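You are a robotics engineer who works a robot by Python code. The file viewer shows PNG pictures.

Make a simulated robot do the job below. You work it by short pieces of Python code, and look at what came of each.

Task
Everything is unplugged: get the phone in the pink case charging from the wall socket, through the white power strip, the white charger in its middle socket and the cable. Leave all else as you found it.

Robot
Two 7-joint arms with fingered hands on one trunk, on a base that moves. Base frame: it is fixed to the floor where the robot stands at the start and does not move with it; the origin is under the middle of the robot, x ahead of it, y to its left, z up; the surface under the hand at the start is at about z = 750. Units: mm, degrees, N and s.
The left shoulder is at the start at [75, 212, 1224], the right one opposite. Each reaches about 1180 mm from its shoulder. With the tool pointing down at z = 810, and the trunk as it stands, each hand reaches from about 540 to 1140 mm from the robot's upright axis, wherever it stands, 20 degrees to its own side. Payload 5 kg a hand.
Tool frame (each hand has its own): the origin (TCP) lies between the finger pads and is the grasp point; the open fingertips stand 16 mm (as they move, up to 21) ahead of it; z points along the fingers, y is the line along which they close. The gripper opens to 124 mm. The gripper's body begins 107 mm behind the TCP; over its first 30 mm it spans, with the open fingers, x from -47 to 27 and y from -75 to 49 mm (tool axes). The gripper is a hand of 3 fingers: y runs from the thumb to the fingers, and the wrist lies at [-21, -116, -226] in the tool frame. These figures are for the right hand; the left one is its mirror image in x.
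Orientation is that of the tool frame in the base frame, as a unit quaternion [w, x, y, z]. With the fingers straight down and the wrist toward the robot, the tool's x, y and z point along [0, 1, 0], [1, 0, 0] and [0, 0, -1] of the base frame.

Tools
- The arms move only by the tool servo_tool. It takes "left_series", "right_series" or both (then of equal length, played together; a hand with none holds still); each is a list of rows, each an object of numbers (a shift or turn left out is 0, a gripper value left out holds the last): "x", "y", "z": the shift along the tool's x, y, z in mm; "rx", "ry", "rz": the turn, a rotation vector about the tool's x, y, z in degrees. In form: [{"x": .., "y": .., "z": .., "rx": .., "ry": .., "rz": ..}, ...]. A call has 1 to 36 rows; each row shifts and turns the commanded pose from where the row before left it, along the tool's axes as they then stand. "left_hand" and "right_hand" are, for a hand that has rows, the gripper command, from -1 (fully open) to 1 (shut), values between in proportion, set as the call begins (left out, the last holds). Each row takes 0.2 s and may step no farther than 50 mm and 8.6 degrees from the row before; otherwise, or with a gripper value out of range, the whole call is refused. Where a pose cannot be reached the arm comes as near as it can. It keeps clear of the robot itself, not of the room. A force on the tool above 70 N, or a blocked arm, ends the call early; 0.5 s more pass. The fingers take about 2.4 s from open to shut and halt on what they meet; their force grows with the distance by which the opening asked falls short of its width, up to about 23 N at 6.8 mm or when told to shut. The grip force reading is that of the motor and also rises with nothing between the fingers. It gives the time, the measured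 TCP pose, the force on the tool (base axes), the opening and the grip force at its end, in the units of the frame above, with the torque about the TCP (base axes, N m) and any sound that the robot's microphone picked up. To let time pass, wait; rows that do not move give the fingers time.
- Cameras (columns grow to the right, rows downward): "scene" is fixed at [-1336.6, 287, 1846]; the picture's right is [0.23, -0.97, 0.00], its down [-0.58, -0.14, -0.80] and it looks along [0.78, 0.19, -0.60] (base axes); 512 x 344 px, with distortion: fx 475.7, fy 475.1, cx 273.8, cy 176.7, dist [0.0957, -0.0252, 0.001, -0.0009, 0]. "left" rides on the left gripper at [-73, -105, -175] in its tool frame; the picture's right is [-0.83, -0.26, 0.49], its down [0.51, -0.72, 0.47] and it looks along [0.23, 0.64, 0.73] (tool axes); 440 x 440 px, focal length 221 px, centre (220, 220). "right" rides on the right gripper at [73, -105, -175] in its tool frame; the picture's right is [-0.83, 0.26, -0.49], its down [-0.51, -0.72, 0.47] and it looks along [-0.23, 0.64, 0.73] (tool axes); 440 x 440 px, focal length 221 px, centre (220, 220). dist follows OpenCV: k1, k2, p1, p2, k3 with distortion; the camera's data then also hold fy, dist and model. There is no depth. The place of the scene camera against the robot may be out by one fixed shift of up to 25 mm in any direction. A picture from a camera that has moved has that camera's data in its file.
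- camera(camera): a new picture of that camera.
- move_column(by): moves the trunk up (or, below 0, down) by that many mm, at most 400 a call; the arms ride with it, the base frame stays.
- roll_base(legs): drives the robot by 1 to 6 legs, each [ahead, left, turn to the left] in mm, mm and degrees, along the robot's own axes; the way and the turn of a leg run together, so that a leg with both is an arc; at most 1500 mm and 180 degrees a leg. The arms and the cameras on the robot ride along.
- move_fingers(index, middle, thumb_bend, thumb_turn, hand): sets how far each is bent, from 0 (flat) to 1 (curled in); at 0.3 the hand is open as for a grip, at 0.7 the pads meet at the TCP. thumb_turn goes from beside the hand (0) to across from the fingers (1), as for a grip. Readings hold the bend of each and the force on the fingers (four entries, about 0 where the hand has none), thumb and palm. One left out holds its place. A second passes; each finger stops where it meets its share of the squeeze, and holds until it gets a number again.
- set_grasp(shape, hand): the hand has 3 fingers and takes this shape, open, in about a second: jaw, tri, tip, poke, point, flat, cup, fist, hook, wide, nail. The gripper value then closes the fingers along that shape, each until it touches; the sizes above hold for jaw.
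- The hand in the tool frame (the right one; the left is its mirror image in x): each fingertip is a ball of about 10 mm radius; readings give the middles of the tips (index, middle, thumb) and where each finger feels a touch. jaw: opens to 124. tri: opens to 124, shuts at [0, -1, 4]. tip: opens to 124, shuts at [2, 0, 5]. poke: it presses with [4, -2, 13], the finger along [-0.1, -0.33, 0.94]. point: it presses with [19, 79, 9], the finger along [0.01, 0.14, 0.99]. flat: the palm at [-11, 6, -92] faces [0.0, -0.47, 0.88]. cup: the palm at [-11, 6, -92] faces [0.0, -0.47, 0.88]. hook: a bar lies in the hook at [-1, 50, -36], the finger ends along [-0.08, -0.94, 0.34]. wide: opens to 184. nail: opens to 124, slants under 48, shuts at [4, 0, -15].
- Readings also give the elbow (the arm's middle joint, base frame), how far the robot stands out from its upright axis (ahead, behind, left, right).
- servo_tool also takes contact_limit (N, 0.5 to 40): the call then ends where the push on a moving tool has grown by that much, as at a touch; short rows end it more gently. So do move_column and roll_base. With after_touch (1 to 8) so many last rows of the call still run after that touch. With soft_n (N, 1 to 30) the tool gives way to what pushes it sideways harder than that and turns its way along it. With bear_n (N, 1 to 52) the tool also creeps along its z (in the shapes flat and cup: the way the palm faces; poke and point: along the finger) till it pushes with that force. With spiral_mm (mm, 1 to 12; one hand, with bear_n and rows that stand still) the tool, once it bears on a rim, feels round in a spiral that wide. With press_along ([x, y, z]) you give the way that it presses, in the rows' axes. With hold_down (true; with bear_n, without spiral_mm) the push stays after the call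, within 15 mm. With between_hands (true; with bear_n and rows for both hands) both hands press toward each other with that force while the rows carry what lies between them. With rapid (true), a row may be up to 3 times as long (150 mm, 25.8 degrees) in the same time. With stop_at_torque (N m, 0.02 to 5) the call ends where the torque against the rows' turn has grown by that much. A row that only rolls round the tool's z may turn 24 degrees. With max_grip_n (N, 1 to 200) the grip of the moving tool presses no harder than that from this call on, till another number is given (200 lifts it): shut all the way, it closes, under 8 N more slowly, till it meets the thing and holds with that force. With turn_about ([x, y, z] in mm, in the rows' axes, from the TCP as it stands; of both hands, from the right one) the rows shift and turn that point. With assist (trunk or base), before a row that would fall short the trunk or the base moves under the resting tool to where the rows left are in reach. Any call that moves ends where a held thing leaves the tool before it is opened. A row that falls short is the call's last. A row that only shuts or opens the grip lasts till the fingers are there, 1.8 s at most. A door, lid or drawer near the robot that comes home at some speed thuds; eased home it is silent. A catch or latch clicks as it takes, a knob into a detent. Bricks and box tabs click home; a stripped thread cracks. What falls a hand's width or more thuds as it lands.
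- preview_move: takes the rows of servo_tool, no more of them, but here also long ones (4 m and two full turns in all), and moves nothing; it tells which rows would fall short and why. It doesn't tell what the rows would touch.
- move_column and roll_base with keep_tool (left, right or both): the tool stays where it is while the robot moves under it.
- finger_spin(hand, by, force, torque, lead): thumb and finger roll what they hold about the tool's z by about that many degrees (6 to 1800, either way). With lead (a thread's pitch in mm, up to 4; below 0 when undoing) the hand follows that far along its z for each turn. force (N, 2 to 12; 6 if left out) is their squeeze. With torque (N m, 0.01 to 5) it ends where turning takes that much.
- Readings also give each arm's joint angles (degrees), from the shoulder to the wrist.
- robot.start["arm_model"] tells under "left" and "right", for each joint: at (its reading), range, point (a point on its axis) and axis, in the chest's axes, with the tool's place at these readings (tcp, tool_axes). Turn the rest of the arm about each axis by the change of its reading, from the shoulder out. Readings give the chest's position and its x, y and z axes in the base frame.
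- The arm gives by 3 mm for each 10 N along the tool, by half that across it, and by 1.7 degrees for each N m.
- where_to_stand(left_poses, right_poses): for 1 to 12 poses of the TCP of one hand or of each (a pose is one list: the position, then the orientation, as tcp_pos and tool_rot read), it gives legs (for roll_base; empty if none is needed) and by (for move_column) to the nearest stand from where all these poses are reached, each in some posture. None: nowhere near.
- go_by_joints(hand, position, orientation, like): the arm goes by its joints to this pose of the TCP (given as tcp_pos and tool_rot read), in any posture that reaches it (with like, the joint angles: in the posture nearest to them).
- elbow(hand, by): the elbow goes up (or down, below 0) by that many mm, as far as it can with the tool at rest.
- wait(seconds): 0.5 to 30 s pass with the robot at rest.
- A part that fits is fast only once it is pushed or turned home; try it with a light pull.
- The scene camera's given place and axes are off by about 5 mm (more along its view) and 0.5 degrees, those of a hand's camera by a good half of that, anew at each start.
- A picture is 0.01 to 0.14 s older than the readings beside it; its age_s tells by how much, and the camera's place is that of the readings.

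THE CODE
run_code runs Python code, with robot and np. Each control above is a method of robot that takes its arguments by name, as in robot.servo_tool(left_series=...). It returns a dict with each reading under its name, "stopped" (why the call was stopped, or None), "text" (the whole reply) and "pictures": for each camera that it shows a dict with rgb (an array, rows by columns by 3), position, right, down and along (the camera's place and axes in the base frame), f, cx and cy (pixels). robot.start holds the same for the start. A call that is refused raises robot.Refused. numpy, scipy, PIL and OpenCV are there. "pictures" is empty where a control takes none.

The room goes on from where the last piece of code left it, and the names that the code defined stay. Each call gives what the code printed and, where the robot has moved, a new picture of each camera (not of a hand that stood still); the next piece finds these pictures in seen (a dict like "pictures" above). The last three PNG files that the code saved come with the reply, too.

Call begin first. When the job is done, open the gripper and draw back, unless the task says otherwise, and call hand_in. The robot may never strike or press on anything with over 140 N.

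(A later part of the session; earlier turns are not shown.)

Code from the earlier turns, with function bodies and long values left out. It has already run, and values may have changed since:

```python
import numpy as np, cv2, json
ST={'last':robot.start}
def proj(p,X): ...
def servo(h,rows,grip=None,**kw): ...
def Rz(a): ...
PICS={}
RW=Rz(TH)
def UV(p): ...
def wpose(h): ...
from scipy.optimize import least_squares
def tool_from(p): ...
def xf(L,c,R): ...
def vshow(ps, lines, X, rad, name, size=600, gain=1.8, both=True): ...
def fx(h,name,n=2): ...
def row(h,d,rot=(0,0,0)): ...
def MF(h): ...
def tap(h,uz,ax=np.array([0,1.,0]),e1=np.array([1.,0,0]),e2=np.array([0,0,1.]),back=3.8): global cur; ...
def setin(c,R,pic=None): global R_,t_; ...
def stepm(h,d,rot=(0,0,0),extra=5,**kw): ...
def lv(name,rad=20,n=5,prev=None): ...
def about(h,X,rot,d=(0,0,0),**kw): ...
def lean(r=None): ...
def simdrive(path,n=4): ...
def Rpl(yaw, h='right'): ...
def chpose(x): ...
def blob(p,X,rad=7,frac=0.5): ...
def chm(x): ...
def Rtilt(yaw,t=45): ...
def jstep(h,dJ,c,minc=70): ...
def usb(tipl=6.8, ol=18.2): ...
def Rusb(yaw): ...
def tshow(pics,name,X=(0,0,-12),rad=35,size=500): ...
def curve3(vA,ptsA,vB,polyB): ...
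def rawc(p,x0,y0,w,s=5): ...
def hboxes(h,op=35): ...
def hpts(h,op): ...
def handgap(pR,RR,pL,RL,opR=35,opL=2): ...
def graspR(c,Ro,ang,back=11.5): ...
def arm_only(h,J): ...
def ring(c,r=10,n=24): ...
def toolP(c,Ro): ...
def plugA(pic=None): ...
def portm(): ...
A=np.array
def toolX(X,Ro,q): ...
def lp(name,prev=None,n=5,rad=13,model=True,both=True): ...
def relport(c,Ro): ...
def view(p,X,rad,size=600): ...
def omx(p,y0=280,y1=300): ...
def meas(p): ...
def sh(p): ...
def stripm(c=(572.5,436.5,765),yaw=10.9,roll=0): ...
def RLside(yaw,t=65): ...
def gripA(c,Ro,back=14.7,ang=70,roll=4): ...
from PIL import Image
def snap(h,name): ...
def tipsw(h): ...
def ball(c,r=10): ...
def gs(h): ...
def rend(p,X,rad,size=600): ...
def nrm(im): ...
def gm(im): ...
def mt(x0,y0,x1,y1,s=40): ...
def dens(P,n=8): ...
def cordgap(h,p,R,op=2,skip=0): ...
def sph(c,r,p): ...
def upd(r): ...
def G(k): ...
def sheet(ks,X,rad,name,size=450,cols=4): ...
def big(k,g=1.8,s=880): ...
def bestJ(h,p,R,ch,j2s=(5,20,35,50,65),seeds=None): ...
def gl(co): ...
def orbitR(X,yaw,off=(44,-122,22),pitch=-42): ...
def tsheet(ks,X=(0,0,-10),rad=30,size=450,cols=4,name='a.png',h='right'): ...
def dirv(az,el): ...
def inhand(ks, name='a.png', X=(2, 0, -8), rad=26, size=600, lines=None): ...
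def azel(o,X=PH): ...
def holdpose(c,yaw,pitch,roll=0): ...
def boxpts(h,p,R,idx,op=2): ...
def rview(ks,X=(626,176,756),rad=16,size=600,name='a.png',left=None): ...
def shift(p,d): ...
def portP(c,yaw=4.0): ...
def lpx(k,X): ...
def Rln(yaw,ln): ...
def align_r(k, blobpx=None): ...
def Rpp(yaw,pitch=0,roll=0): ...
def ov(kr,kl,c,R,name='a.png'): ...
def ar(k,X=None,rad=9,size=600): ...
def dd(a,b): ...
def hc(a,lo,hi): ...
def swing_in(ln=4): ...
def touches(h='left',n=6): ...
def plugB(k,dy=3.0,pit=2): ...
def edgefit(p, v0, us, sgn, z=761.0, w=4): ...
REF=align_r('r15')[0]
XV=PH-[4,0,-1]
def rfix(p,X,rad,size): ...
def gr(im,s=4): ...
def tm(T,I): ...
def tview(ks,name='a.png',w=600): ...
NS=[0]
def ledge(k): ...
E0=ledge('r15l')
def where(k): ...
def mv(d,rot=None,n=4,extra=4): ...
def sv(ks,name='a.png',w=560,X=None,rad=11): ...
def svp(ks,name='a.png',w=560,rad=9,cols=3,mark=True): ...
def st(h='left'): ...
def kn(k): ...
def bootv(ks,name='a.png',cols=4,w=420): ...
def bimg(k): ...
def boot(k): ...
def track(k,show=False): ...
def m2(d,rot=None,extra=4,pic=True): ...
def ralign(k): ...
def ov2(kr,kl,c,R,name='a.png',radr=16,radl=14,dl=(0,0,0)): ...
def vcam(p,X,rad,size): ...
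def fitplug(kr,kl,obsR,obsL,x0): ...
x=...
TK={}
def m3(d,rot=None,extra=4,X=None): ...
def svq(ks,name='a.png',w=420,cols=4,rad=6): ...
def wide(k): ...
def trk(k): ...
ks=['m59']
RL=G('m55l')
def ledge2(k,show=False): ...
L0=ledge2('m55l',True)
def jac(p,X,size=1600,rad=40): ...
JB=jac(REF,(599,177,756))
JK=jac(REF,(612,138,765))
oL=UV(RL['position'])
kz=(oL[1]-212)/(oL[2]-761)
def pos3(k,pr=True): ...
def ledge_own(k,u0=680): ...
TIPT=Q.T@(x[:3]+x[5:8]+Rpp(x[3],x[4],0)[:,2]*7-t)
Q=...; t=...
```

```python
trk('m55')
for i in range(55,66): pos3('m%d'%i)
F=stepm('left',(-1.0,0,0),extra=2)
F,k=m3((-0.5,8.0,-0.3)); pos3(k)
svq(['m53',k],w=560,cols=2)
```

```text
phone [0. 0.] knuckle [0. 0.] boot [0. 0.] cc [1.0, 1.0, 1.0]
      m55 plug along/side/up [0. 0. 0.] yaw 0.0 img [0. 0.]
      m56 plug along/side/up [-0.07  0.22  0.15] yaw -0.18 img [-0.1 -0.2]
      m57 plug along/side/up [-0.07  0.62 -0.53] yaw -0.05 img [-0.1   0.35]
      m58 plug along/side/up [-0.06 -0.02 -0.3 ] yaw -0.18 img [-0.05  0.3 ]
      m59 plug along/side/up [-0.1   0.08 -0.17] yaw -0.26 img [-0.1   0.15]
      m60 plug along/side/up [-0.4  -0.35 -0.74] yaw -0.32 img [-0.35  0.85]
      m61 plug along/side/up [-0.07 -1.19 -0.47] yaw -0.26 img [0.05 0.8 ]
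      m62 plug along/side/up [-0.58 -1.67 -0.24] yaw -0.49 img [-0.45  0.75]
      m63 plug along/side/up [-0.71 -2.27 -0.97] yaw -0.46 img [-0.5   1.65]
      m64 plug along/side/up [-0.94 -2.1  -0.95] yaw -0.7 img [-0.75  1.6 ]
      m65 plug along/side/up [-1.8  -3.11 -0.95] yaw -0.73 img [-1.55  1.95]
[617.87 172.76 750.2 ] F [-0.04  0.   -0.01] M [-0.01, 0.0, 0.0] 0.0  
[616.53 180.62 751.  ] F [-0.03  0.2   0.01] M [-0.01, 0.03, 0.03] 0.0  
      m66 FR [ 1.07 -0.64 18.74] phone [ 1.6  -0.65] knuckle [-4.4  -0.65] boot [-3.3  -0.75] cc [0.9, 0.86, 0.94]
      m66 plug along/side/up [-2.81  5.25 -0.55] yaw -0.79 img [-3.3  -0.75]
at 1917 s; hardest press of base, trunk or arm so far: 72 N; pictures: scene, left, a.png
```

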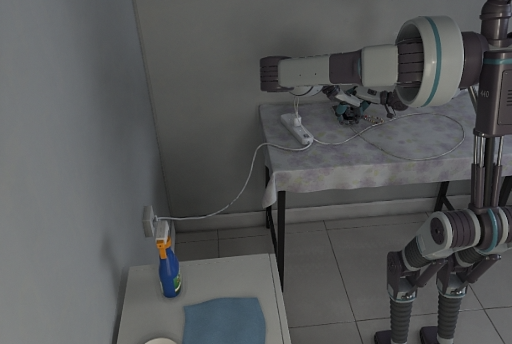

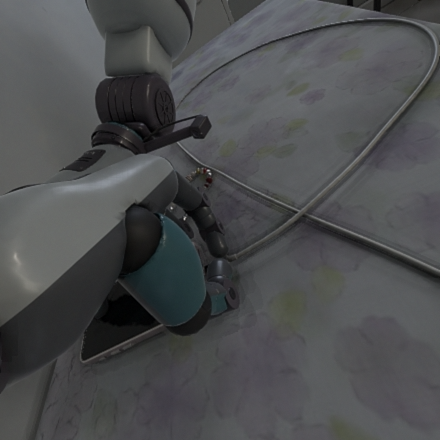

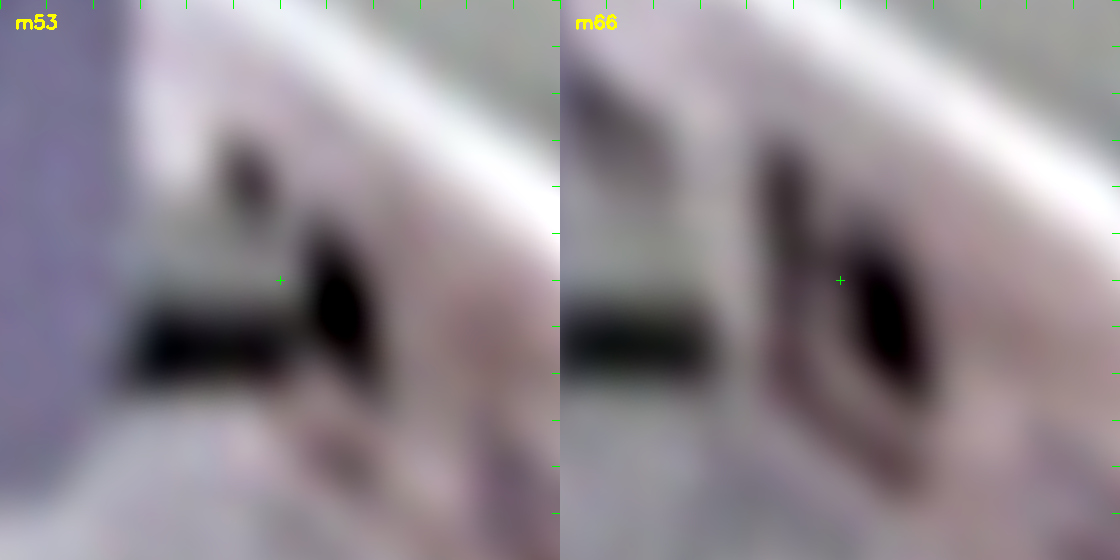

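```python
def goto3(tg,tol=0.3,n=5,g=0.9):
    k='m%d'%NS[0]; X=pos3(k,False)
    for i in range(n):
        e=A(tg)-X
        if max(abs(e[1]),abs(e[2])*1.3)<tol and abs(e[0])<0.8: break
        F,k=m3(Rz(4.5)@(e*g),extra=3); X=pos3(k)
        if np.linalg.norm(F)>2.5: break
    return k
def bear(N,rows=5,d=None,yaw=4.5,**kw):
    p,R=wpose('left'); pa=(R.T@Rz(yaw)@A([1.,0,0])).tolist()
    rs=[{}]*rows if d is None else [row('left',x_) for x_ in d]+[{}]*rows
    r=servo('left',rs,bear_n=N,press_along=pa,**kw); F=MF('left'); print('bear',N,wpose('left')[0],F,r['stopped'] or '')
    NS[0]+=1; k='m%d'%NS[0]; fx('right',k,4); fx('left',k+'l',2); print('     ',k,'FR',MF('right'),end=''); trk(k); pos3(k); return F,k
k=goto3((-1.5,4.6,-1.6)); ks=[k]
for i in range(5):
    F,k=m3(Rz(4.5)@A([0.7,0,0])); pos3(k); ks.append(k)
    if F[0]<-1: break
svq(ks[-4:])
```

```text
[616.68 180.46 748.9 ] F [-0.06 -0.14  0.15] M [0.0, 0.01, 0.02] 0.0  
      m67 FR [ 0.71 -0.95 19.62] phone [ 1.75 -0.85] knuckle [-2.8  0.9] boot [-2.05  0.65] cc [0.86, 0.86, 0.97]
      m67 plug along/side/up [-1.67  5.3  -2.08] yaw -0.74 img [-2.05  0.65]
[618.65 179.73 750.  ] F [-0.18 -0.11  0.03] M [-0.01, -0.01, 0.01] 0.0  
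      m68 FR [ 0.66 -0.83 19.25] phone [ 1.7 -0.2] knuckle [-1.75  0.65] boot [-1.5   0.35] cc [0.92, 0.89, 0.97]
      m68 plug along/side/up [-1.17  4.56 -1.59] yaw -0.75 img [-1.5   0.35]
[617.9  180.01 749.7 ] F [-0.44 -0.05  1.77] M [0.0, -0.04, 0.01] 0.1  
      m69 FR [ 0.73 -0.97 18.4 ] phone [ 1.9  -0.45] knuckle [-0.9  0.2] boot [-0.85  0.1 ] cc [0.9, 0.88, 0.98]
      m69 plug along/side/up [-0.56  4.19 -1.28] yaw -0.77 img [-0.85  0.1 ]
[618.35 180.37 749.7 ] F [-2.55 -0.84  1.95] M [0.02, -0.04, 0.03] 0.1  
      m70 FR [ 0.75 -0.91 18.49] phone [ 1.8  -0.05] knuckle [-0.55  0.05] boot [-0.5  -0.05] cc [0.91, 0.87, 0.98]
      m70 plug along/side/up [-0.2   4.29 -1.18] yaw -0.72 img [-0.5  -0.05]
at 1923 s; hardest press of base, trunk or arm so far: 72 N; pictures: scene, a.png
```

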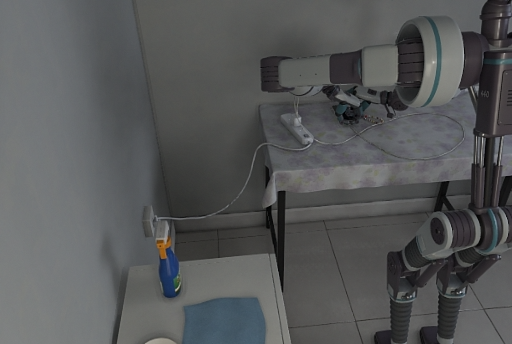

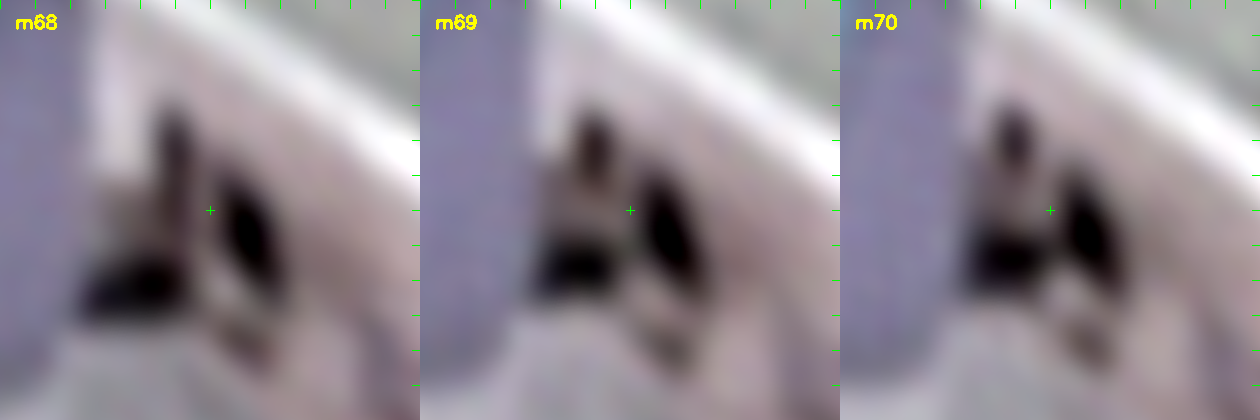

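```python
st()
for i in range(2):
    F,k=m3(Rz(4.5)@A([-1.2,0,0])); pos3(k)
st()
I=rfix(G('m70'),XV+A([-5,0,3]),40,900); I2,_=rend(G('m70l'),(630,195,755),50,900); Image.fromarray(np.hstack([nrm(I),nrm(I2)])).save('a.png')
```

```text
w 0.1 grip None {'gripper_force': 18.0, 'bend': [0.75, 1.0, 0.52, 1.0], 'finger forces': [20.0, 0.0, 0.0, 0.1, 21.9, 0.1], 'fingertips': [[-8.8, 9.7, -13.8], [12.2, -2.3, -71.4], [-5.1, -12.9, -15.6]], 'touch': [[-9.1, 3.3, -6.4], None, [-6.6, -5.9, -7.2]]}
[618.58 180.4  749.9 ] F [-0.33 -0.1  -0.29] M [0.01, -0.03, -0.04] 0.1  
      m71 FR [ 0.2  -1.11 18.96] phone [2.1 0.1] knuckle [-1.1  0.4] boot [-1.    0.15] cc [0.92, 0.84, 0.96]
      m71 plug along/side/up [-0.65  5.09 -1.58] yaw -0.79 img [-1.    0.15]
[617.75 180.17 749.1 ] F [-0.05  0.05 -0.18] M [0.02, -0.02, 0.01] 0.1  
      m72 FR [-0.15 -1.42 19.24] phone [ 2.25 -0.3 ] knuckle [-2.7   0.35] boot [-2.4   0.15] cc [0.89, 0.88, 0.98]
      m72 plug along/side/up [-2.01  4.87 -1.42] yaw -0.81 img [-2.4   0.15]
  w 0.1 grip None {'gripper_force': 18.7, 'bend': [0.75, 1.0, 0.52, 1.0], 'finger forces': [19.3, 0.0, 0.0, 0.0, 22.1, 0.0], 'fingertips': [[-8.8, 9.7, -13.8], [12.2, -2.3, -71.4], [-5.1, -12.9, -15.6]], 'touch': [[-8.5, 2.9, -6.3], None, [-5.5, -5.8, -7.3]]}
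at 1926 s; hardest press of base, trunk or arm so far: 72 N; pictures: scene, a.png
```

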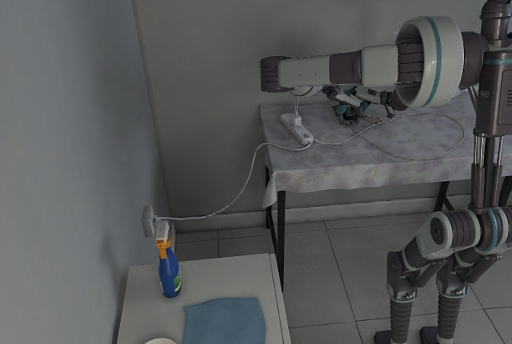

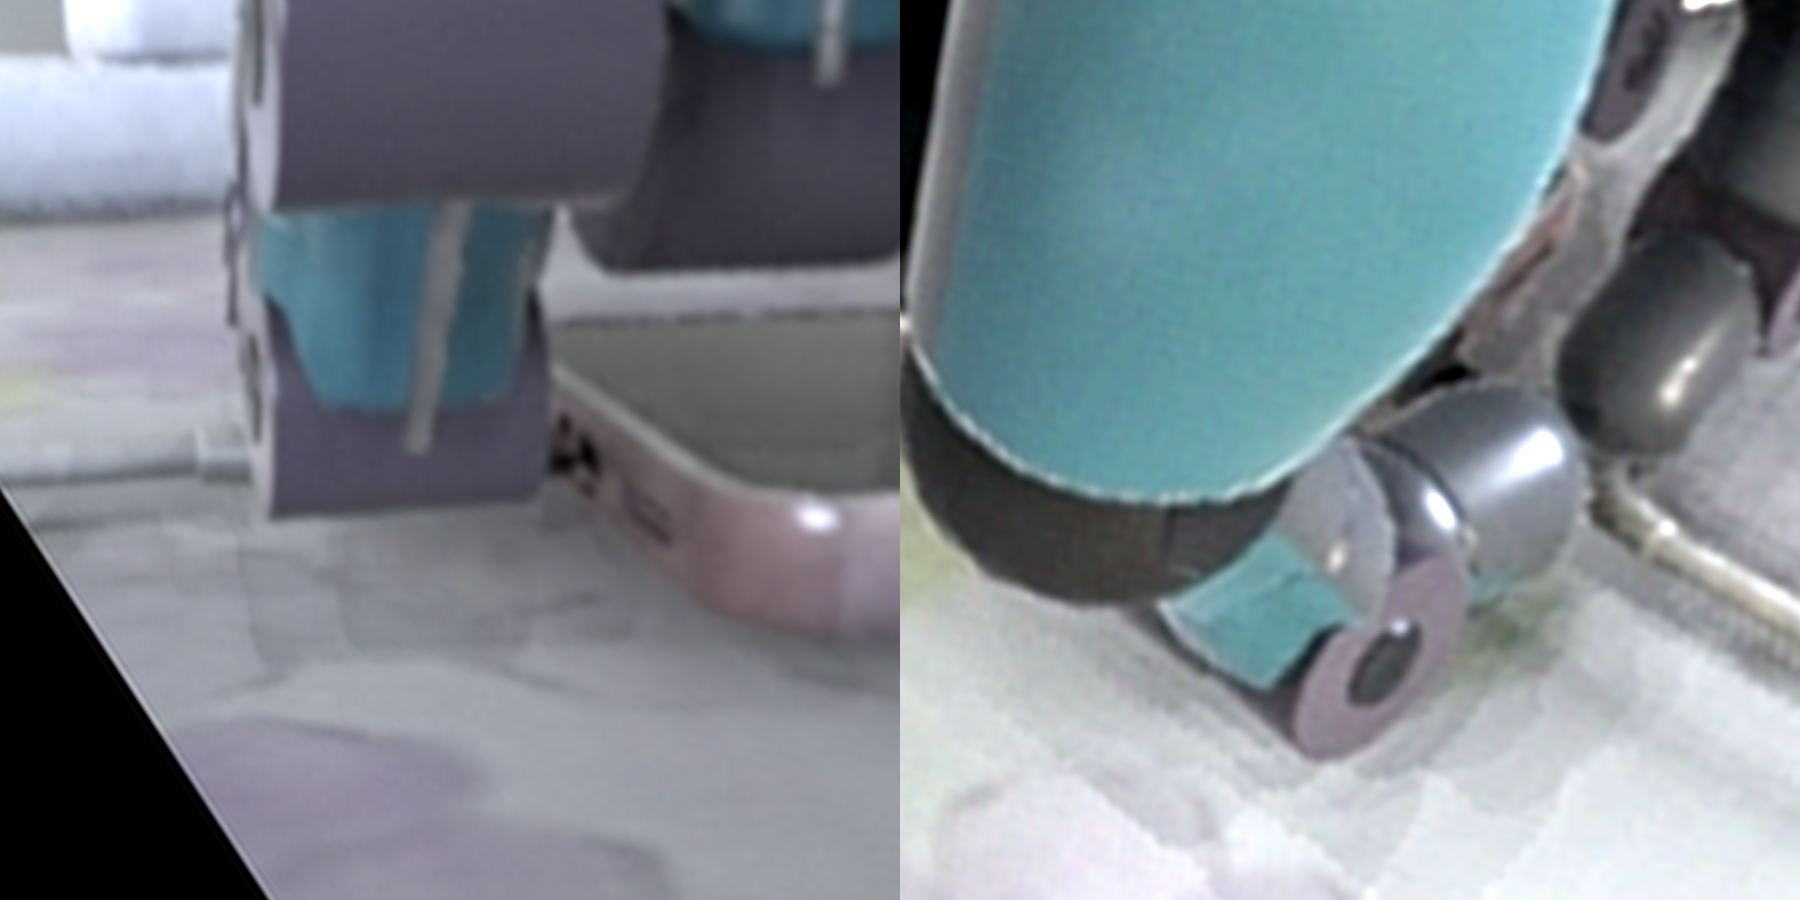

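```python
inhand(['q3l','m55l','m65l'],'a.png',X=(10,8,-5),rad=16,size=600)
inhand(['m66l','m70l','m72l'],'b.png',X=(10,8,-5),rad=16,size=600)
k='m70l'; t,Q=tool_from(G(k)); e=ledge_own(k); print(e)
tip=t+Q@TIPT; Rp=Rpp(-3,0,0); Pc=A([tip[0]+0.9,e[0]-35.2,756]); print(tip,Pc)
vshow([G(k)],xf(usb(7.0),tip-Rp[:,2]*7,Rp)+portP(Pc,5),t+Q@A([10,8,-5.]),16,'c.png',size=700,gain=None,both=True)
```

```text
(np.float64(215.55), np.float64(5.16), np.float64(0.05))
[632.21 178.26 753.97] [633.11 180.35 756.  ]
at 1926 s; hardest press of base, trunk or arm so far: 72 N; pictures: a.png, b.png, c.png
```

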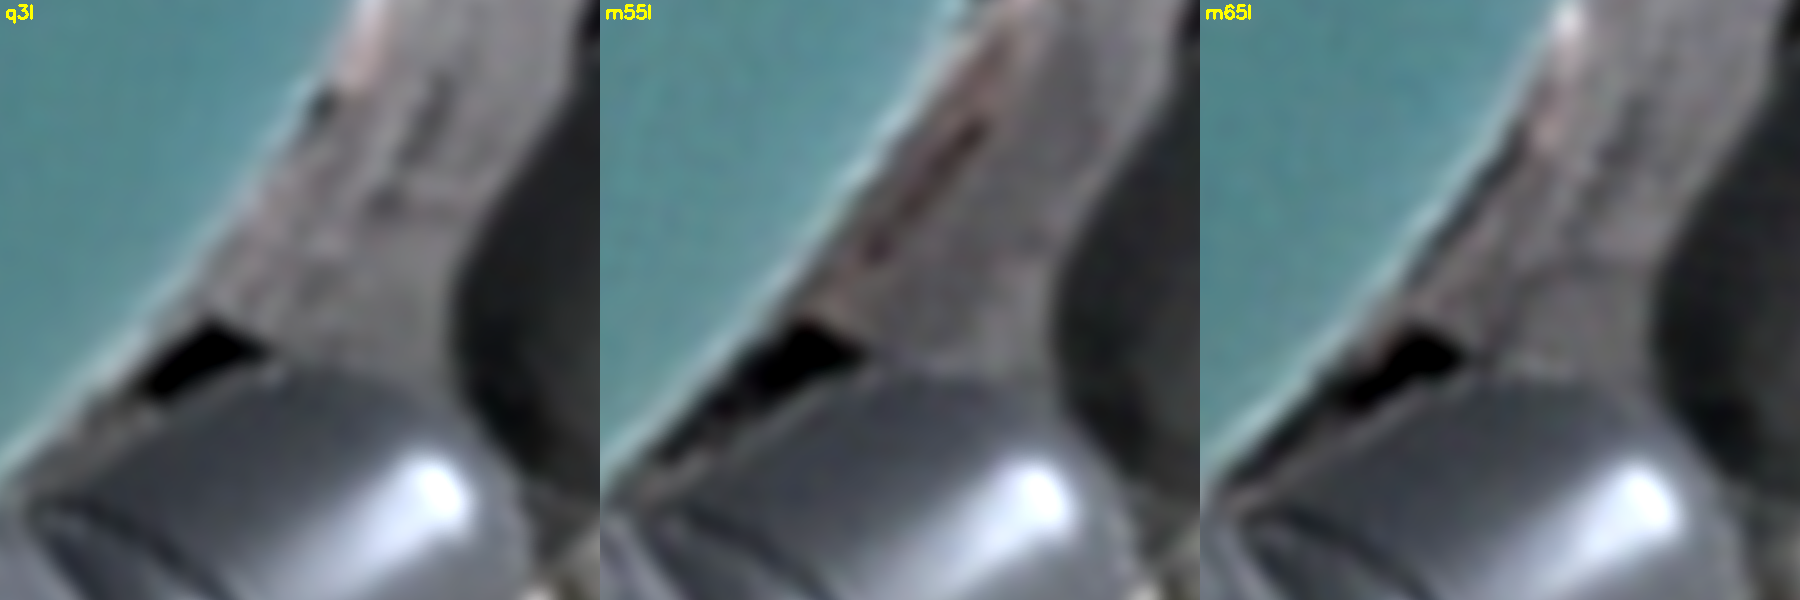

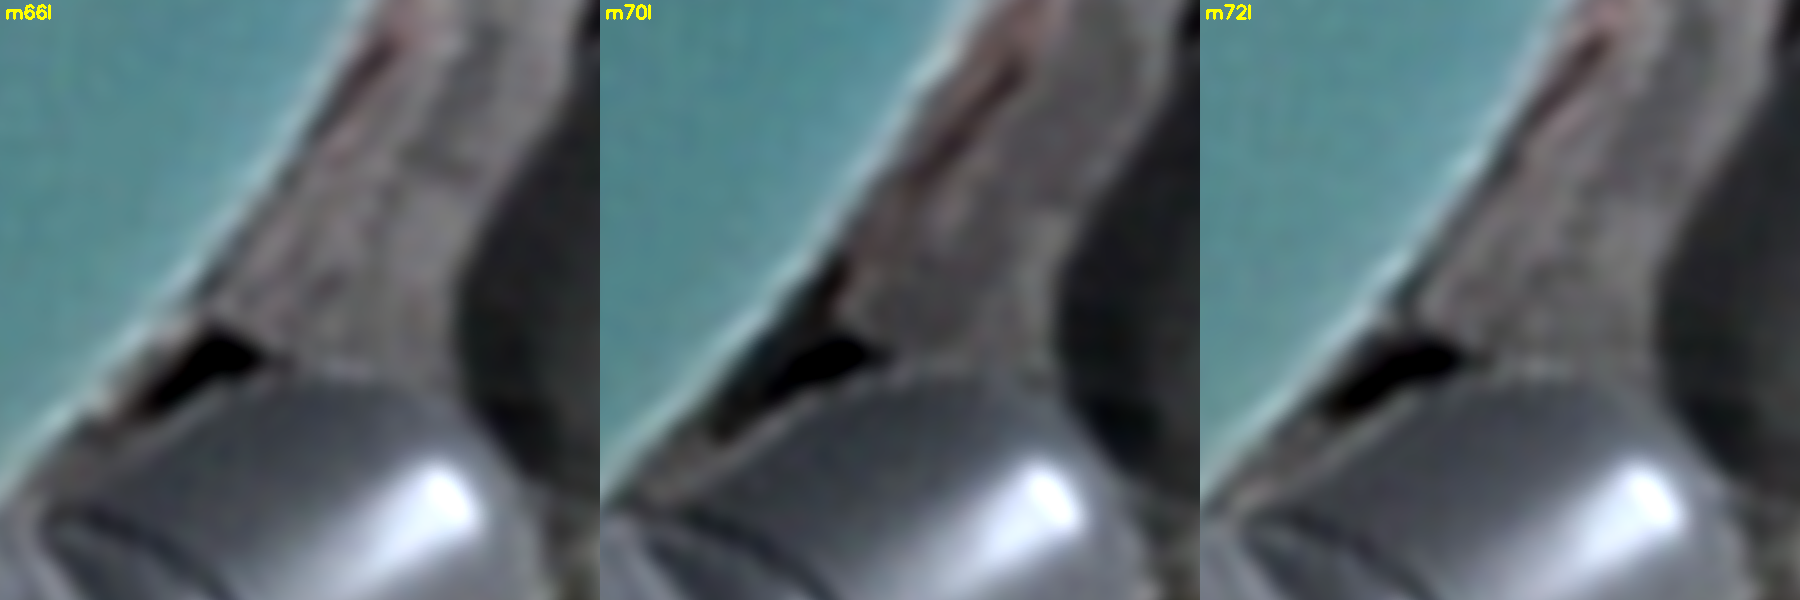

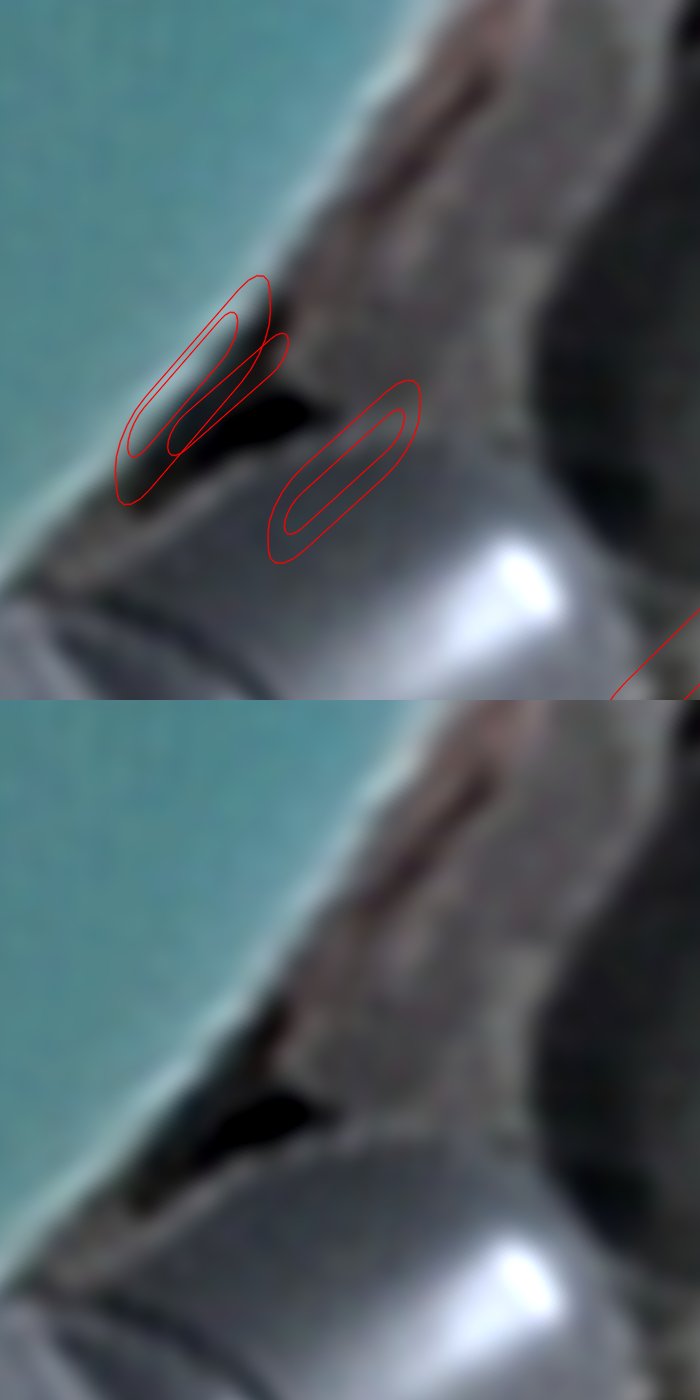

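```python
PB=(945,680,1110,930)
W0=wide('m55')
for k in ['m55','m59','m61','m69','m70','m72']:
    trk(k); pos3(k)
k=goto3((-1.3,3.3,0.2))
F,k=bear(2.0,rows=6); ks=[k]
for i in range(7):
    F,k=bear(2.0,rows=3,d=[(0,0,-0.4)]); ks.append(k)
    if F[2]>1.6: break
svq(ks[-8:])
```

```text
phone [0. 0.] knuckle [0. 0.] boot [0. 0.] cc [1.0, 1.0, 1.0]
      m55 plug along/side/up [0. 0. 0.] yaw 0.0 img [0. 0.]
 phone [ 0.85 -0.3 ] knuckle [0.3 0.2] boot [-0.15  0.15] cc [0.92, 0.94, 0.98]
      m59 plug along/side/up [-0.15  0.08 -0.17] yaw -0.26 img [-0.15  0.15]
 phone [ 0.75 -0.4 ] knuckle [0.75 0.9 ] boot [0.   0.75] cc [0.94, 0.95, 0.97]
      m61 plug along/side/up [-0.11 -1.17 -0.42] yaw -0.26 img [0.   0.75]
 phone [ 1.95 -0.45] knuckle [-0.95  0.2 ] boot [-0.9  0.1] cc [0.91, 0.88, 0.98]
      m69 plug along/side/up [-0.6   4.19 -1.27] yaw -0.77 img [-0.9  0.1]
 phone [ 1.75 -0.1 ] knuckle [-0.5  0.1] boot [-0.45  0.  ] cc [0.93, 0.87, 0.98]
      m70 plug along/side/up [-0.16  4.27 -1.23] yaw -0.72 img [-0.45  0.  ]
 phone [ 2.55 -0.05] knuckle [-3.   0.1] boot [-2.7 -0.1] cc [0.86, 0.88, 0.98]
      m72 plug along/side/up [-2.28  4.98 -1.17] yaw -0.81 img [-2.7 -0.1]
[616.51 179.14 750.4 ] F [-0.13 -0.05 -0.1 ] M [-0.0, 0.02, 0.01] 0.1  
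      m73 FR [-0.3  -1.04 19.12] phone [ 2.6 -0.1] knuckle [-1.95  0.2 ] boot [-2.1  -0.05] cc [0.91, 0.92, 0.98]
      m73 plug along/side/up [-1.8   3.53 -0.84] yaw -1.03 img [-2.1  -0.05]
[618.74 177.67 750.3 ] F [ 0.17 -0.26 -0.13] M [-0.01, -0.04, 0.03] 0.1  
      m74 FR [-0.54 -0.94 19.43] phone [ 2.7 -0.5] knuckle [-1.2  -0.25] boot [-1.55 -0.4 ] cc [0.9, 0.92, 0.97]
      m74 plug along/side/up [-1.28  2.98 -0.36] yaw -1.2 img [-1.55 -0.4 ]
[618.63 178.24 750.7 ] F [-0.31 -0.17 -0.07] M [-0.04, -0.01, 0.05] 0.1  
      m75 FR [-0.67 -0.88 19.28] phone [ 2.35 -0.5 ] knuckle [-1.1 -0.7] boot [-1.35 -0.85] cc [0.9, 0.88, 0.97]
      m75 plug along/side/up [-1.06  3.12  0.04] yaw -1.03 img [-1.35 -0.85]
bear 2.0 [618.58 180.4  750.  ] [-2.12 -0.05 -1.35] 
      m76 FR [-0.32 -1.01 18.83] phone [ 2.85 -0.45] knuckle [-0.1  -0.35] boot [-0.85 -0.7 ] cc [0.92, 0.88, 0.95]
      m76 plug along/side/up [-0.57  3.35 -0.22] yaw -1.23 img [-0.85 -0.7 ]
bear 2.0 [618.51 180.21 750.  ] [-1.66 -0.19 -1.22] 
      m77 FR [-0.29 -1.06 19.66] phone [ 2.65 -0.2 ] knuckle [-0.25 -0.3 ] boot [-0.85 -0.65] cc [0.9, 0.88, 0.96]
      m77 plug along/side/up [-0.57  3.39 -0.28] yaw -1.17 img [-0.85 -0.65]
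bear 2.0 [618.75 180.01 750.  ] [-2.51  0.46 -0.85] 
      m78 FR [-0.31 -1.06 18.99] phone [2.85 0.  ] knuckle [-0.05 -0.35] boot [-0.85 -0.7 ] cc [0.9, 0.88, 0.96]
      m78 plug along/side/up [-0.57  3.34 -0.21] yaw -1.28 img [-0.85 -0.7 ]
bear 2.0 [618.85 179.97 749.8 ] [-2.14  0.47 -0.02] 
      m79 FR [ 0.18 -1.38 17.75] phone [ 2.85 -0.25] knuckle [-0.05 -0.2 ] boot [-0.85 -0.5 ] cc [0.91, 0.89, 0.96]
      m79 plug along/side/up [-0.58  3.29 -0.4 ] yaw -1.31 img [-0.85 -0.5 ]
bear 2.0 [619.97 178.7  750.1 ] [-2.12 -0.05  1.04] 
      m80 FR [ 0.34 -0.89 19.61] phone [ 3.   -0.15] knuckle [0.2  0.15] boot [-0.85 -0.15] cc [0.89, 0.87, 0.97]
      m80 plug along/side/up [-0.61  3.22 -0.74] yaw -1.29 img [-0.85 -0.15]
bear 2.0 [619.88 178.74 750.1 ] [-1.61  0.03  1.25] 
      m81 FR [-0.26 -0.64 19.74] phone [ 3.2  -0.05] knuckle [0.15 0.2 ] boot [-0.9  -0.15] cc [0.9, 0.86, 0.96]
      m81 plug along/side/up [-0.65  3.24 -0.74] yaw -1.33 img [-0.9  -0.15]
bear 2.0 [619.81 178.55 750.1 ] [-1.64 -0.04  1.11] 
      m82 FR [-0.01 -1.08 18.45] phone [ 2.9  -0.05] knuckle [-0.1   0.25] boot [-1.1  -0.05] cc [0.9, 0.88, 0.97]
      m82 plug along/side/up [-0.86  3.16 -0.8 ] yaw -1.39 img [-1.1  -0.05]
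bear 2.0 [620.03 178.57 749.6 ] [-1.91 -0.21  3.17] 
      m83 FR [-0.07 -0.89 18.92] phone [ 3.25 -0.55] knuckle [0.3  0.85] boot [-0.85  0.65] cc [0.91, 0.87, 0.96]
      m83 plug along/side/up [-0.66  3.02 -1.49] yaw -1.47 img [-0.85  0.65]
at 1942 s; hardest press of base, trunk or arm so far: 72 N; pictures: scene, left, a.png
```

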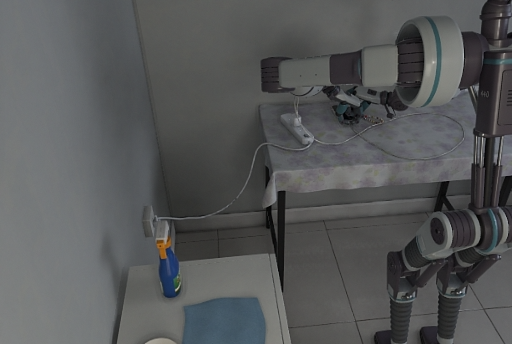

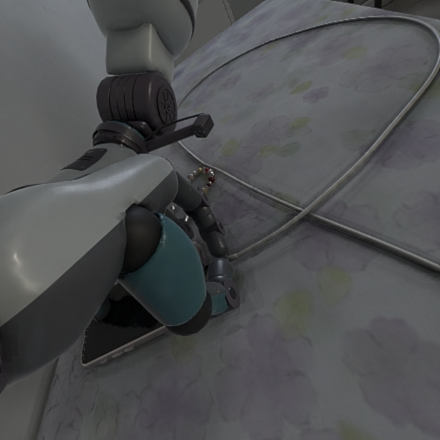

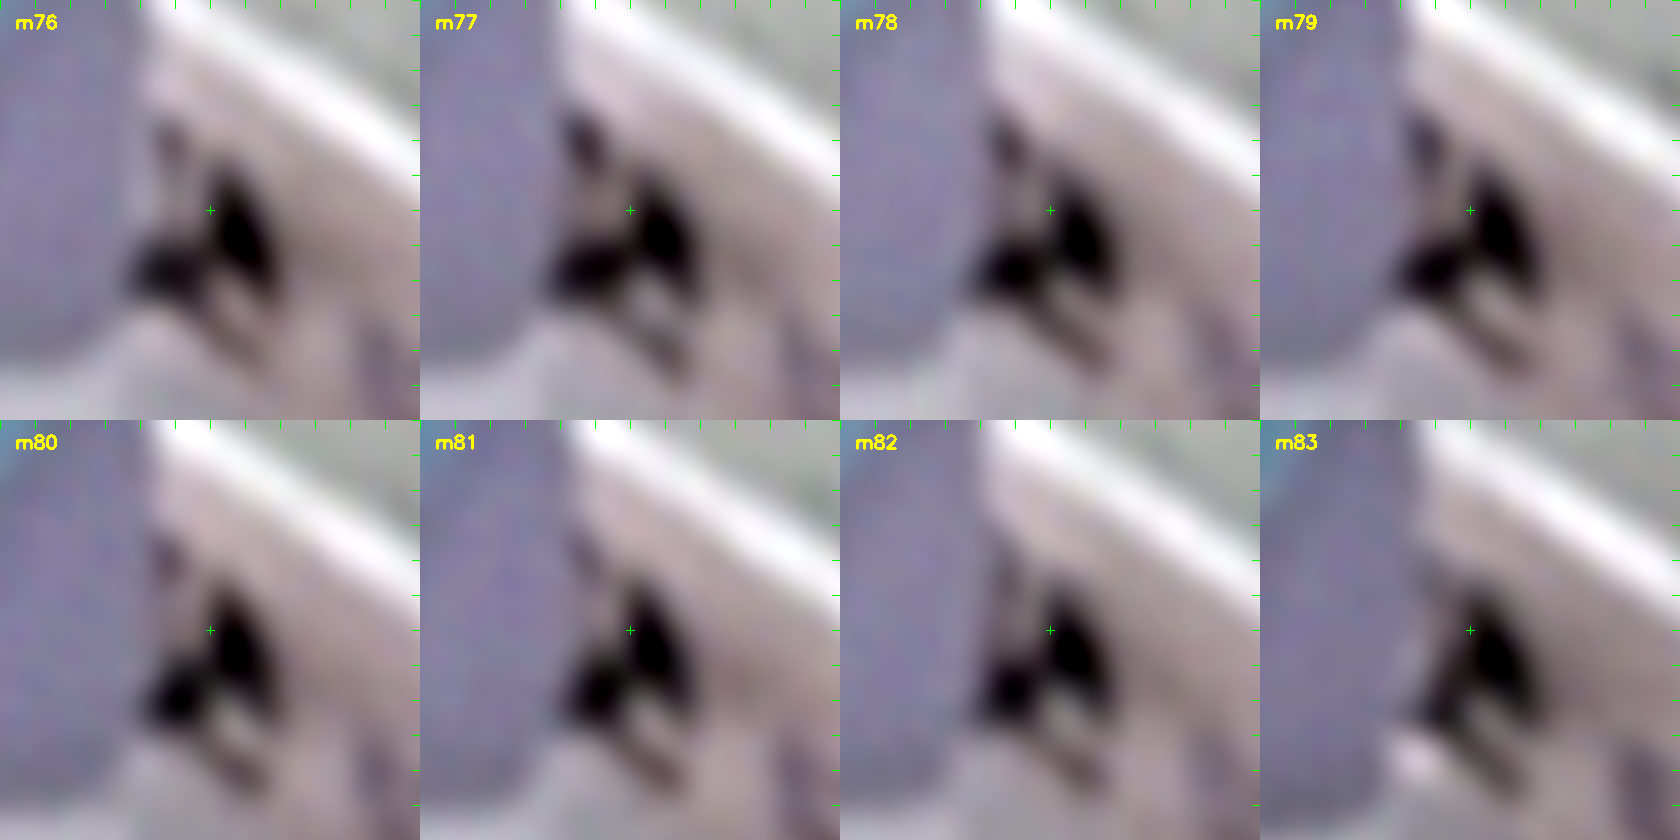

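```python
def FM(n=14,h='left'):
    Fs=[];Ms=[]
    for i in range(n):
        r=servo(h,[{}]*2); Fs.append(MF(h)); Ms.append(UV(r[h+'_moment']))
    F=np.mean(Fs,0); M=np.mean(Ms,0)*1000; print('F',F.round(2),'M (N mm)',M.round(0),'+-',(np.std(Ms,0)*1000/np.sqrt(n)).round(0)); return F,M
F,M=FM(); st()
r0=np.cross(F,M)/F.dot(F); print('line of action through',r0.round(1),'dir',(F/np.linalg.norm(F)).round(2))
fx('left','q4l',8); fx('right','q4',8)
inhand(['m76l','q4l'],'a.png',X=(10,0,-5),rad=28,size=800)
```

```text
F [-1.29 -0.28  1.5 ] M (N mm) [ -0. -14.   7.] +- [ 5. 10.  5.]
  w 0.7 grip None {'gripper_force': 18.6, 'bend': [0.75, 1.0, 0.52, 1.0], 'finger forces': [19.2, 0.0, 0.0, 0.0, 21.3, 0.1], 'fingertips': [[-9.9, 10.1, -13.8], [12.2, -2.3, -71.4], [-3.9, -12.6, -15.7]], 'touch': [[-7.8, 2.8, -6.0], None, [-7.1, -5.9, -7.4]]}
line of action through [4.9 2.3 4.7] dir [-0.64 -0.14  0.75]
at 1956 s; hardest press of base, trunk or arm so far: 72 N; pictures: scene, a.png
```

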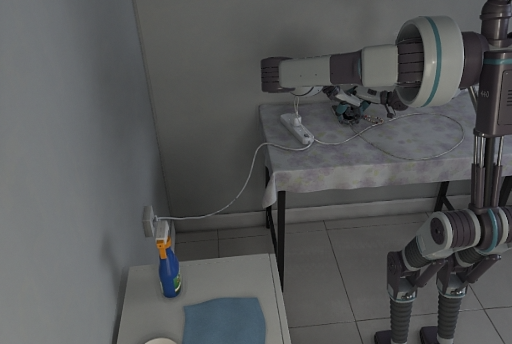

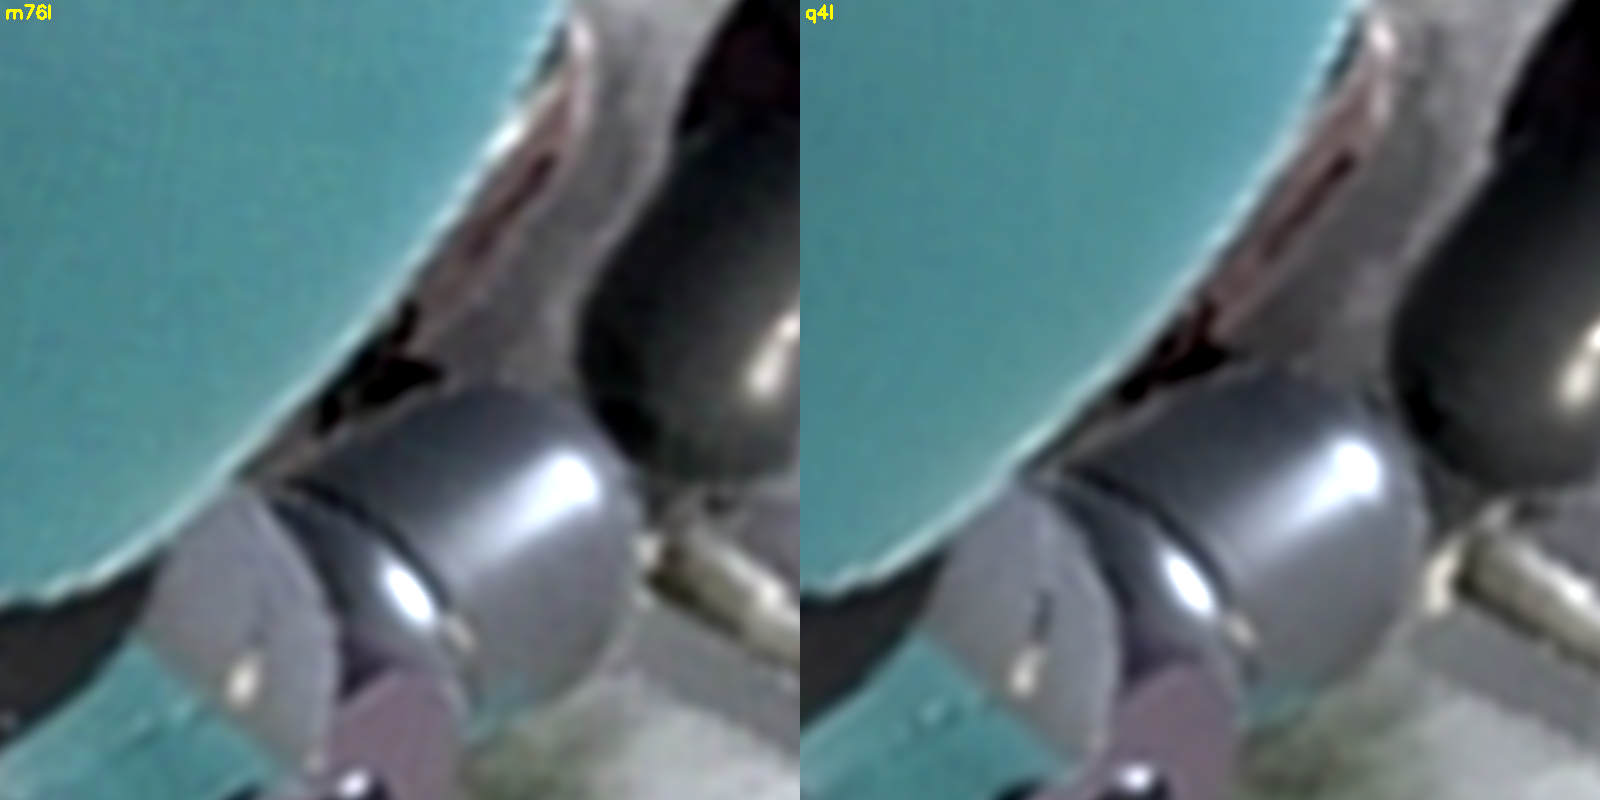

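```python
F,k=m3(Rz(4.5)@A([-2.0,0,0.8])); pos3(k); st()
print(list(ST.keys())); print([k for k in PICS][:-130])
```

```text
[620.05 178.04 750.6 ] F [-0.19 -0.11 -0.23] M [-0.03, -0.01, 0.03] 0.6  
      m84 FR [-0.63 -1.39 18.35] phone [ 3.6 -0.4] knuckle [-4.25  0.75] boot [-2.65 -0.3 ] cc [0.88, 0.85, 0.94]
      m84 plug along/side/up [-2.35  2.99 -0.39] yaw -1.39 img [-2.65 -0.3 ]
  w 0.6 grip None {'gripper_force': 18.8, 'bend': [0.75, 1.0, 0.52, 1.0], 'finger forces': [18.9, 0.0, 0.0, 0.0, 20.6, 0.1], 'fingertips': [[-9.9, 10.1, -13.8], [12.2, -2.3, -71.4], [-3.9, -12.6, -15.7]], 'touch': [[-8.5, 2.2, -6.8], None, [-5.8, -6.3, -8.1]]}
['last', 'picright', 'vs', 'vsize', 'picleft']
['l1', 's1', 'l2', 'l3', 'r1', 'r2', 'r3', 'p1', 'p2', 'p3', 'q1', 'q2', 'q3', 'f1', 'c1', 'c2', 'g1', 'g2', 'g3', 'g4', 'g5', 'n0', 'n1', 'n2', 'n3', 'n4', 'n5', 'n6', 'n7', 'n8', 'h1', 'h2', 'h3', 'h4', 't1', 't2', 't3', 't4', 't5', 'k0', 'kr', 'k1', 'k2', 't6', 't7', 'kr2', 'k3', 'k4', 'k5', 'kr3', 'k6', 'kr4', 'k7', 'k8', 'k9', 'kr5', 'k10', 'kr6', 'k11', 'kr7', 'k12', 'kr8', 'k13', 'k14', 'k15', 'kr9', 'm0', 'm1', 'm2', 'm3', 'm4', 'm9', 'k16', 'kr10', 'k17', 'kr11', 'k18', 't8', 't9', 'k19', 'm5', 'm8', 'm11', 'a1', 'a2', 's2', 'b1', 'b2', 'd0', 'd1', 'd2', 'd3', 'd4', 'd5', 'd6', 'd7', 'd7r', 'd8', 'd8r', 's3', 'e1', 'e1b', 'e2', 'e3', 'e4', 'e5', 'e6', 'e7', 'e8', 'e8l', 's4', 'u1', 'u2', 'e9', 'w1', 'w1r', 'w2', 'w2r', 'w3', 'w3r', 'w4', 'w5', 'w6', 'x0', 'x1', 'x1r', 'y1l', 'y1r', 'y2l', 'y2r', 'y3l', 'y3r', 'y4l', 'y4r', 'y5l', 'y5r', 'y6l', 'y6r', 'y7l', 'y7r', 'y8l', 'y9l', 'y10l', 'y11l', 'y11r', 'y12l', 'y12r', 'y13l', 'y13r', 'y14l', 'y14r', 'y15l', 'y15r', 'y16l', 'y16r', 'y17l', 'y17r', 'y18l', 'y18r', 'z1l', 'z1r', 'z2l', 'z3l', 'z4l', 't10', 't11', 't12', 'z5l', 't13',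 't14', 't15', 'z6l', 'z7l', 'z8l', 'c0', 'c3', 'c4', 'ea0', 'ea1', 't16', 't17', 't18', 'ea2', 'ea3', 'g1l', 'g1r', 'g2l', 'g2r', 't19', 't20', 'g3r', 'g4l', 'g4r', 'g5l', 'g5r', 'g6l', 'g6r', 'g7l', 'g7r', 'g8l', 'g8r', 'g9l', 'g9r', 'g10l', 'g10r', 'g11l', 'g11r', 'g12l', 'g12r', 'h1l', 'h2l', 'h3l0', 'h3l1', 'h3l2', 'h4l', 'h5l', 'h6l', 'h7l', 'h8l', 'h9l0', 'h9l1', 'h9l2', 'h9l3', 'h9l4', 'h9l5', 'h9l6', 'h10l', 'h11l', 'h12l', 'h13l', 'h14l', 'h15l', 'h16l', 'h17l', 'h18l', 'h19l', 'h20l', 'h21l', 'h22l', 'h23l', 'h24l', 'h24r', 'h25l', 'h26l', 'h26r', 'h27l', 'h27r', 'h28l', 'h28r', 'h29l', 'h29r', 'h30l', 'h30r', 'i0', 'i1', 'i2', 'i3r', 'i4', 't21', 'i5', 'i6', 'i6r', 'i7l', 'i7r', 'q0', 'q0r', 'q1r', 'q2r', 'q3r', 'q4', 'q4r', 'q5', 'q5r', 'q6', 'q6r', 's0', 's0r', 's1r', 's2r', 's3l', 's3r', 'v1', 'v2', 'v3', 'c0l', 't22', 't23', 'c1l', 'c4l', 'b0', 'b0r', 't24', 't25', 'b3', 'b4', 'b4r', 'b5', 'b5r', 'r0', 'r0l', 'r1l', 'r4', 'r5', 'r5l', 'b6', 'r6', 'b7', 'r7', 'b8', 'r8', 'b9', 'b10', 't26', 't27', 't28', 'b11', 'b12', 'r9', 'r9l', 'b13', 'b14', 'b15', 'r10', 'r10l', 'r11', 'r11l', 'r12', 'r12l', 'r12b', 'b16', 'b17', 'b18', 'r13', 'r13l', 'b19', 'b20', 'b21', 't29', 't30', 't31', 'b22', 'b23', 'b24', 'r14', 'r14l', 'r15', 'r15l', 'm2l', 'm3l', 'm4l', 'm5l', 'm6', 'm6l', 'm7', 'm7l', 'm8l', 'm9l', 'm10', 'm10l', 'm11l', 'm12', 'm12l', 'm13', 'm13l', 'm14', 'm14l', 'm15', 'm15l', 'm16', 'm16l', 'm17', 'm17l', 'm18', 'm18l', 'm19', 'm19l', 'm20', 'm20l', 'm21', 'm21l', 'm22']
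at 1957 s; hardest press of base, trunk or arm so far: 72 N; pictures: scene
```

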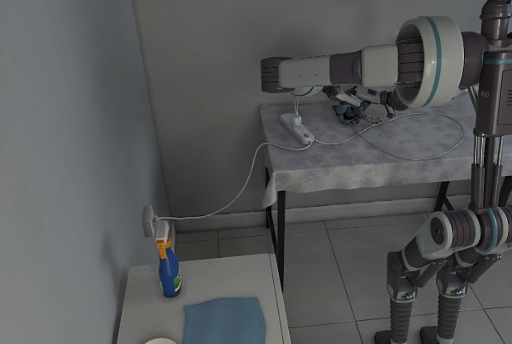

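```python
for k in ['t26','t27','t28','t29','t30','t31','r4','r6','r7','r8','r9','r10','r12','r13','r14']:
    p=G(k); t,Q=tool_from(p); print(k,p['hand'],'cam',UV(p['position']).round(0),'along',UV(p['along']).round(2),'tcp',t.round(0))
ims=[cv2.resize(big(k,1.5),(600,600)) for k in ['t26','t28','t29','t30','t31','r8']]
Image.fromarray(np.vstack([np.hstack(ims[:3]),np.hstack(ims[3:])])).save('a.png')
```

```text
t26 left cam [459. 219. 941.] along [ 0.62 -0.22 -0.75] tcp [575. 206. 761.]
t27 left cam [462. 219. 935.] along [ 0.62 -0.22 -0.75] tcp [578. 207. 755.]
t28 left cam [461. 222. 936.] along [ 0.62 -0.23 -0.75] tcp [577. 207. 755.]
t29 left cam [358. 104. 936.] along [ 0.59 -0.33 -0.74] tcp [480.  73. 761.]
t30 left cam [362. 107. 930.] along [ 0.59 -0.34 -0.74] tcp [483.  75. 755.]
t31 left cam [361. 107. 930.] along [ 0.59 -0.34 -0.74] tcp [482.  74. 755.]
r4 right cam [596.  24. 803.] along [ 0.62  0.79 -0.  ] tcp [753. 172. 771.]
r6 right cam [596.  24. 803.] along [ 0.62  0.79 -0.  ] tcp [754. 172. 771.]
r7 right cam [596.  24. 803.] along [ 0.62  0.79 -0.  ] tcp [754. 172. 771.]
r8 right cam [597.  24. 803.] along [ 0.62  0.79 -0.  ] tcp [754. 173. 771.]
r9 right cam [597.  26. 803.] along [ 0.62  0.78 -0.  ] tcp [755. 174. 771.]
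r10 right cam [597.  25. 802.] along [ 0.62  0.78 -0.  ] tcp [755. 173. 771.]
r12 right cam [598.  25. 803.] along [ 0.62  0.79 -0.  ] tcp [755. 173. 771.]
r13 right cam [597.  24. 801.] along [ 0.62  0.78 -0.  ] tcp [755. 172. 770.]
r14 right cam [597.  24. 801.] along [ 0.62  0.78 -0.  ] tcp [755. 172. 770.]
at 1957 s; hardest press of base, trunk or arm so far: 72 N; pictures: a.png
```

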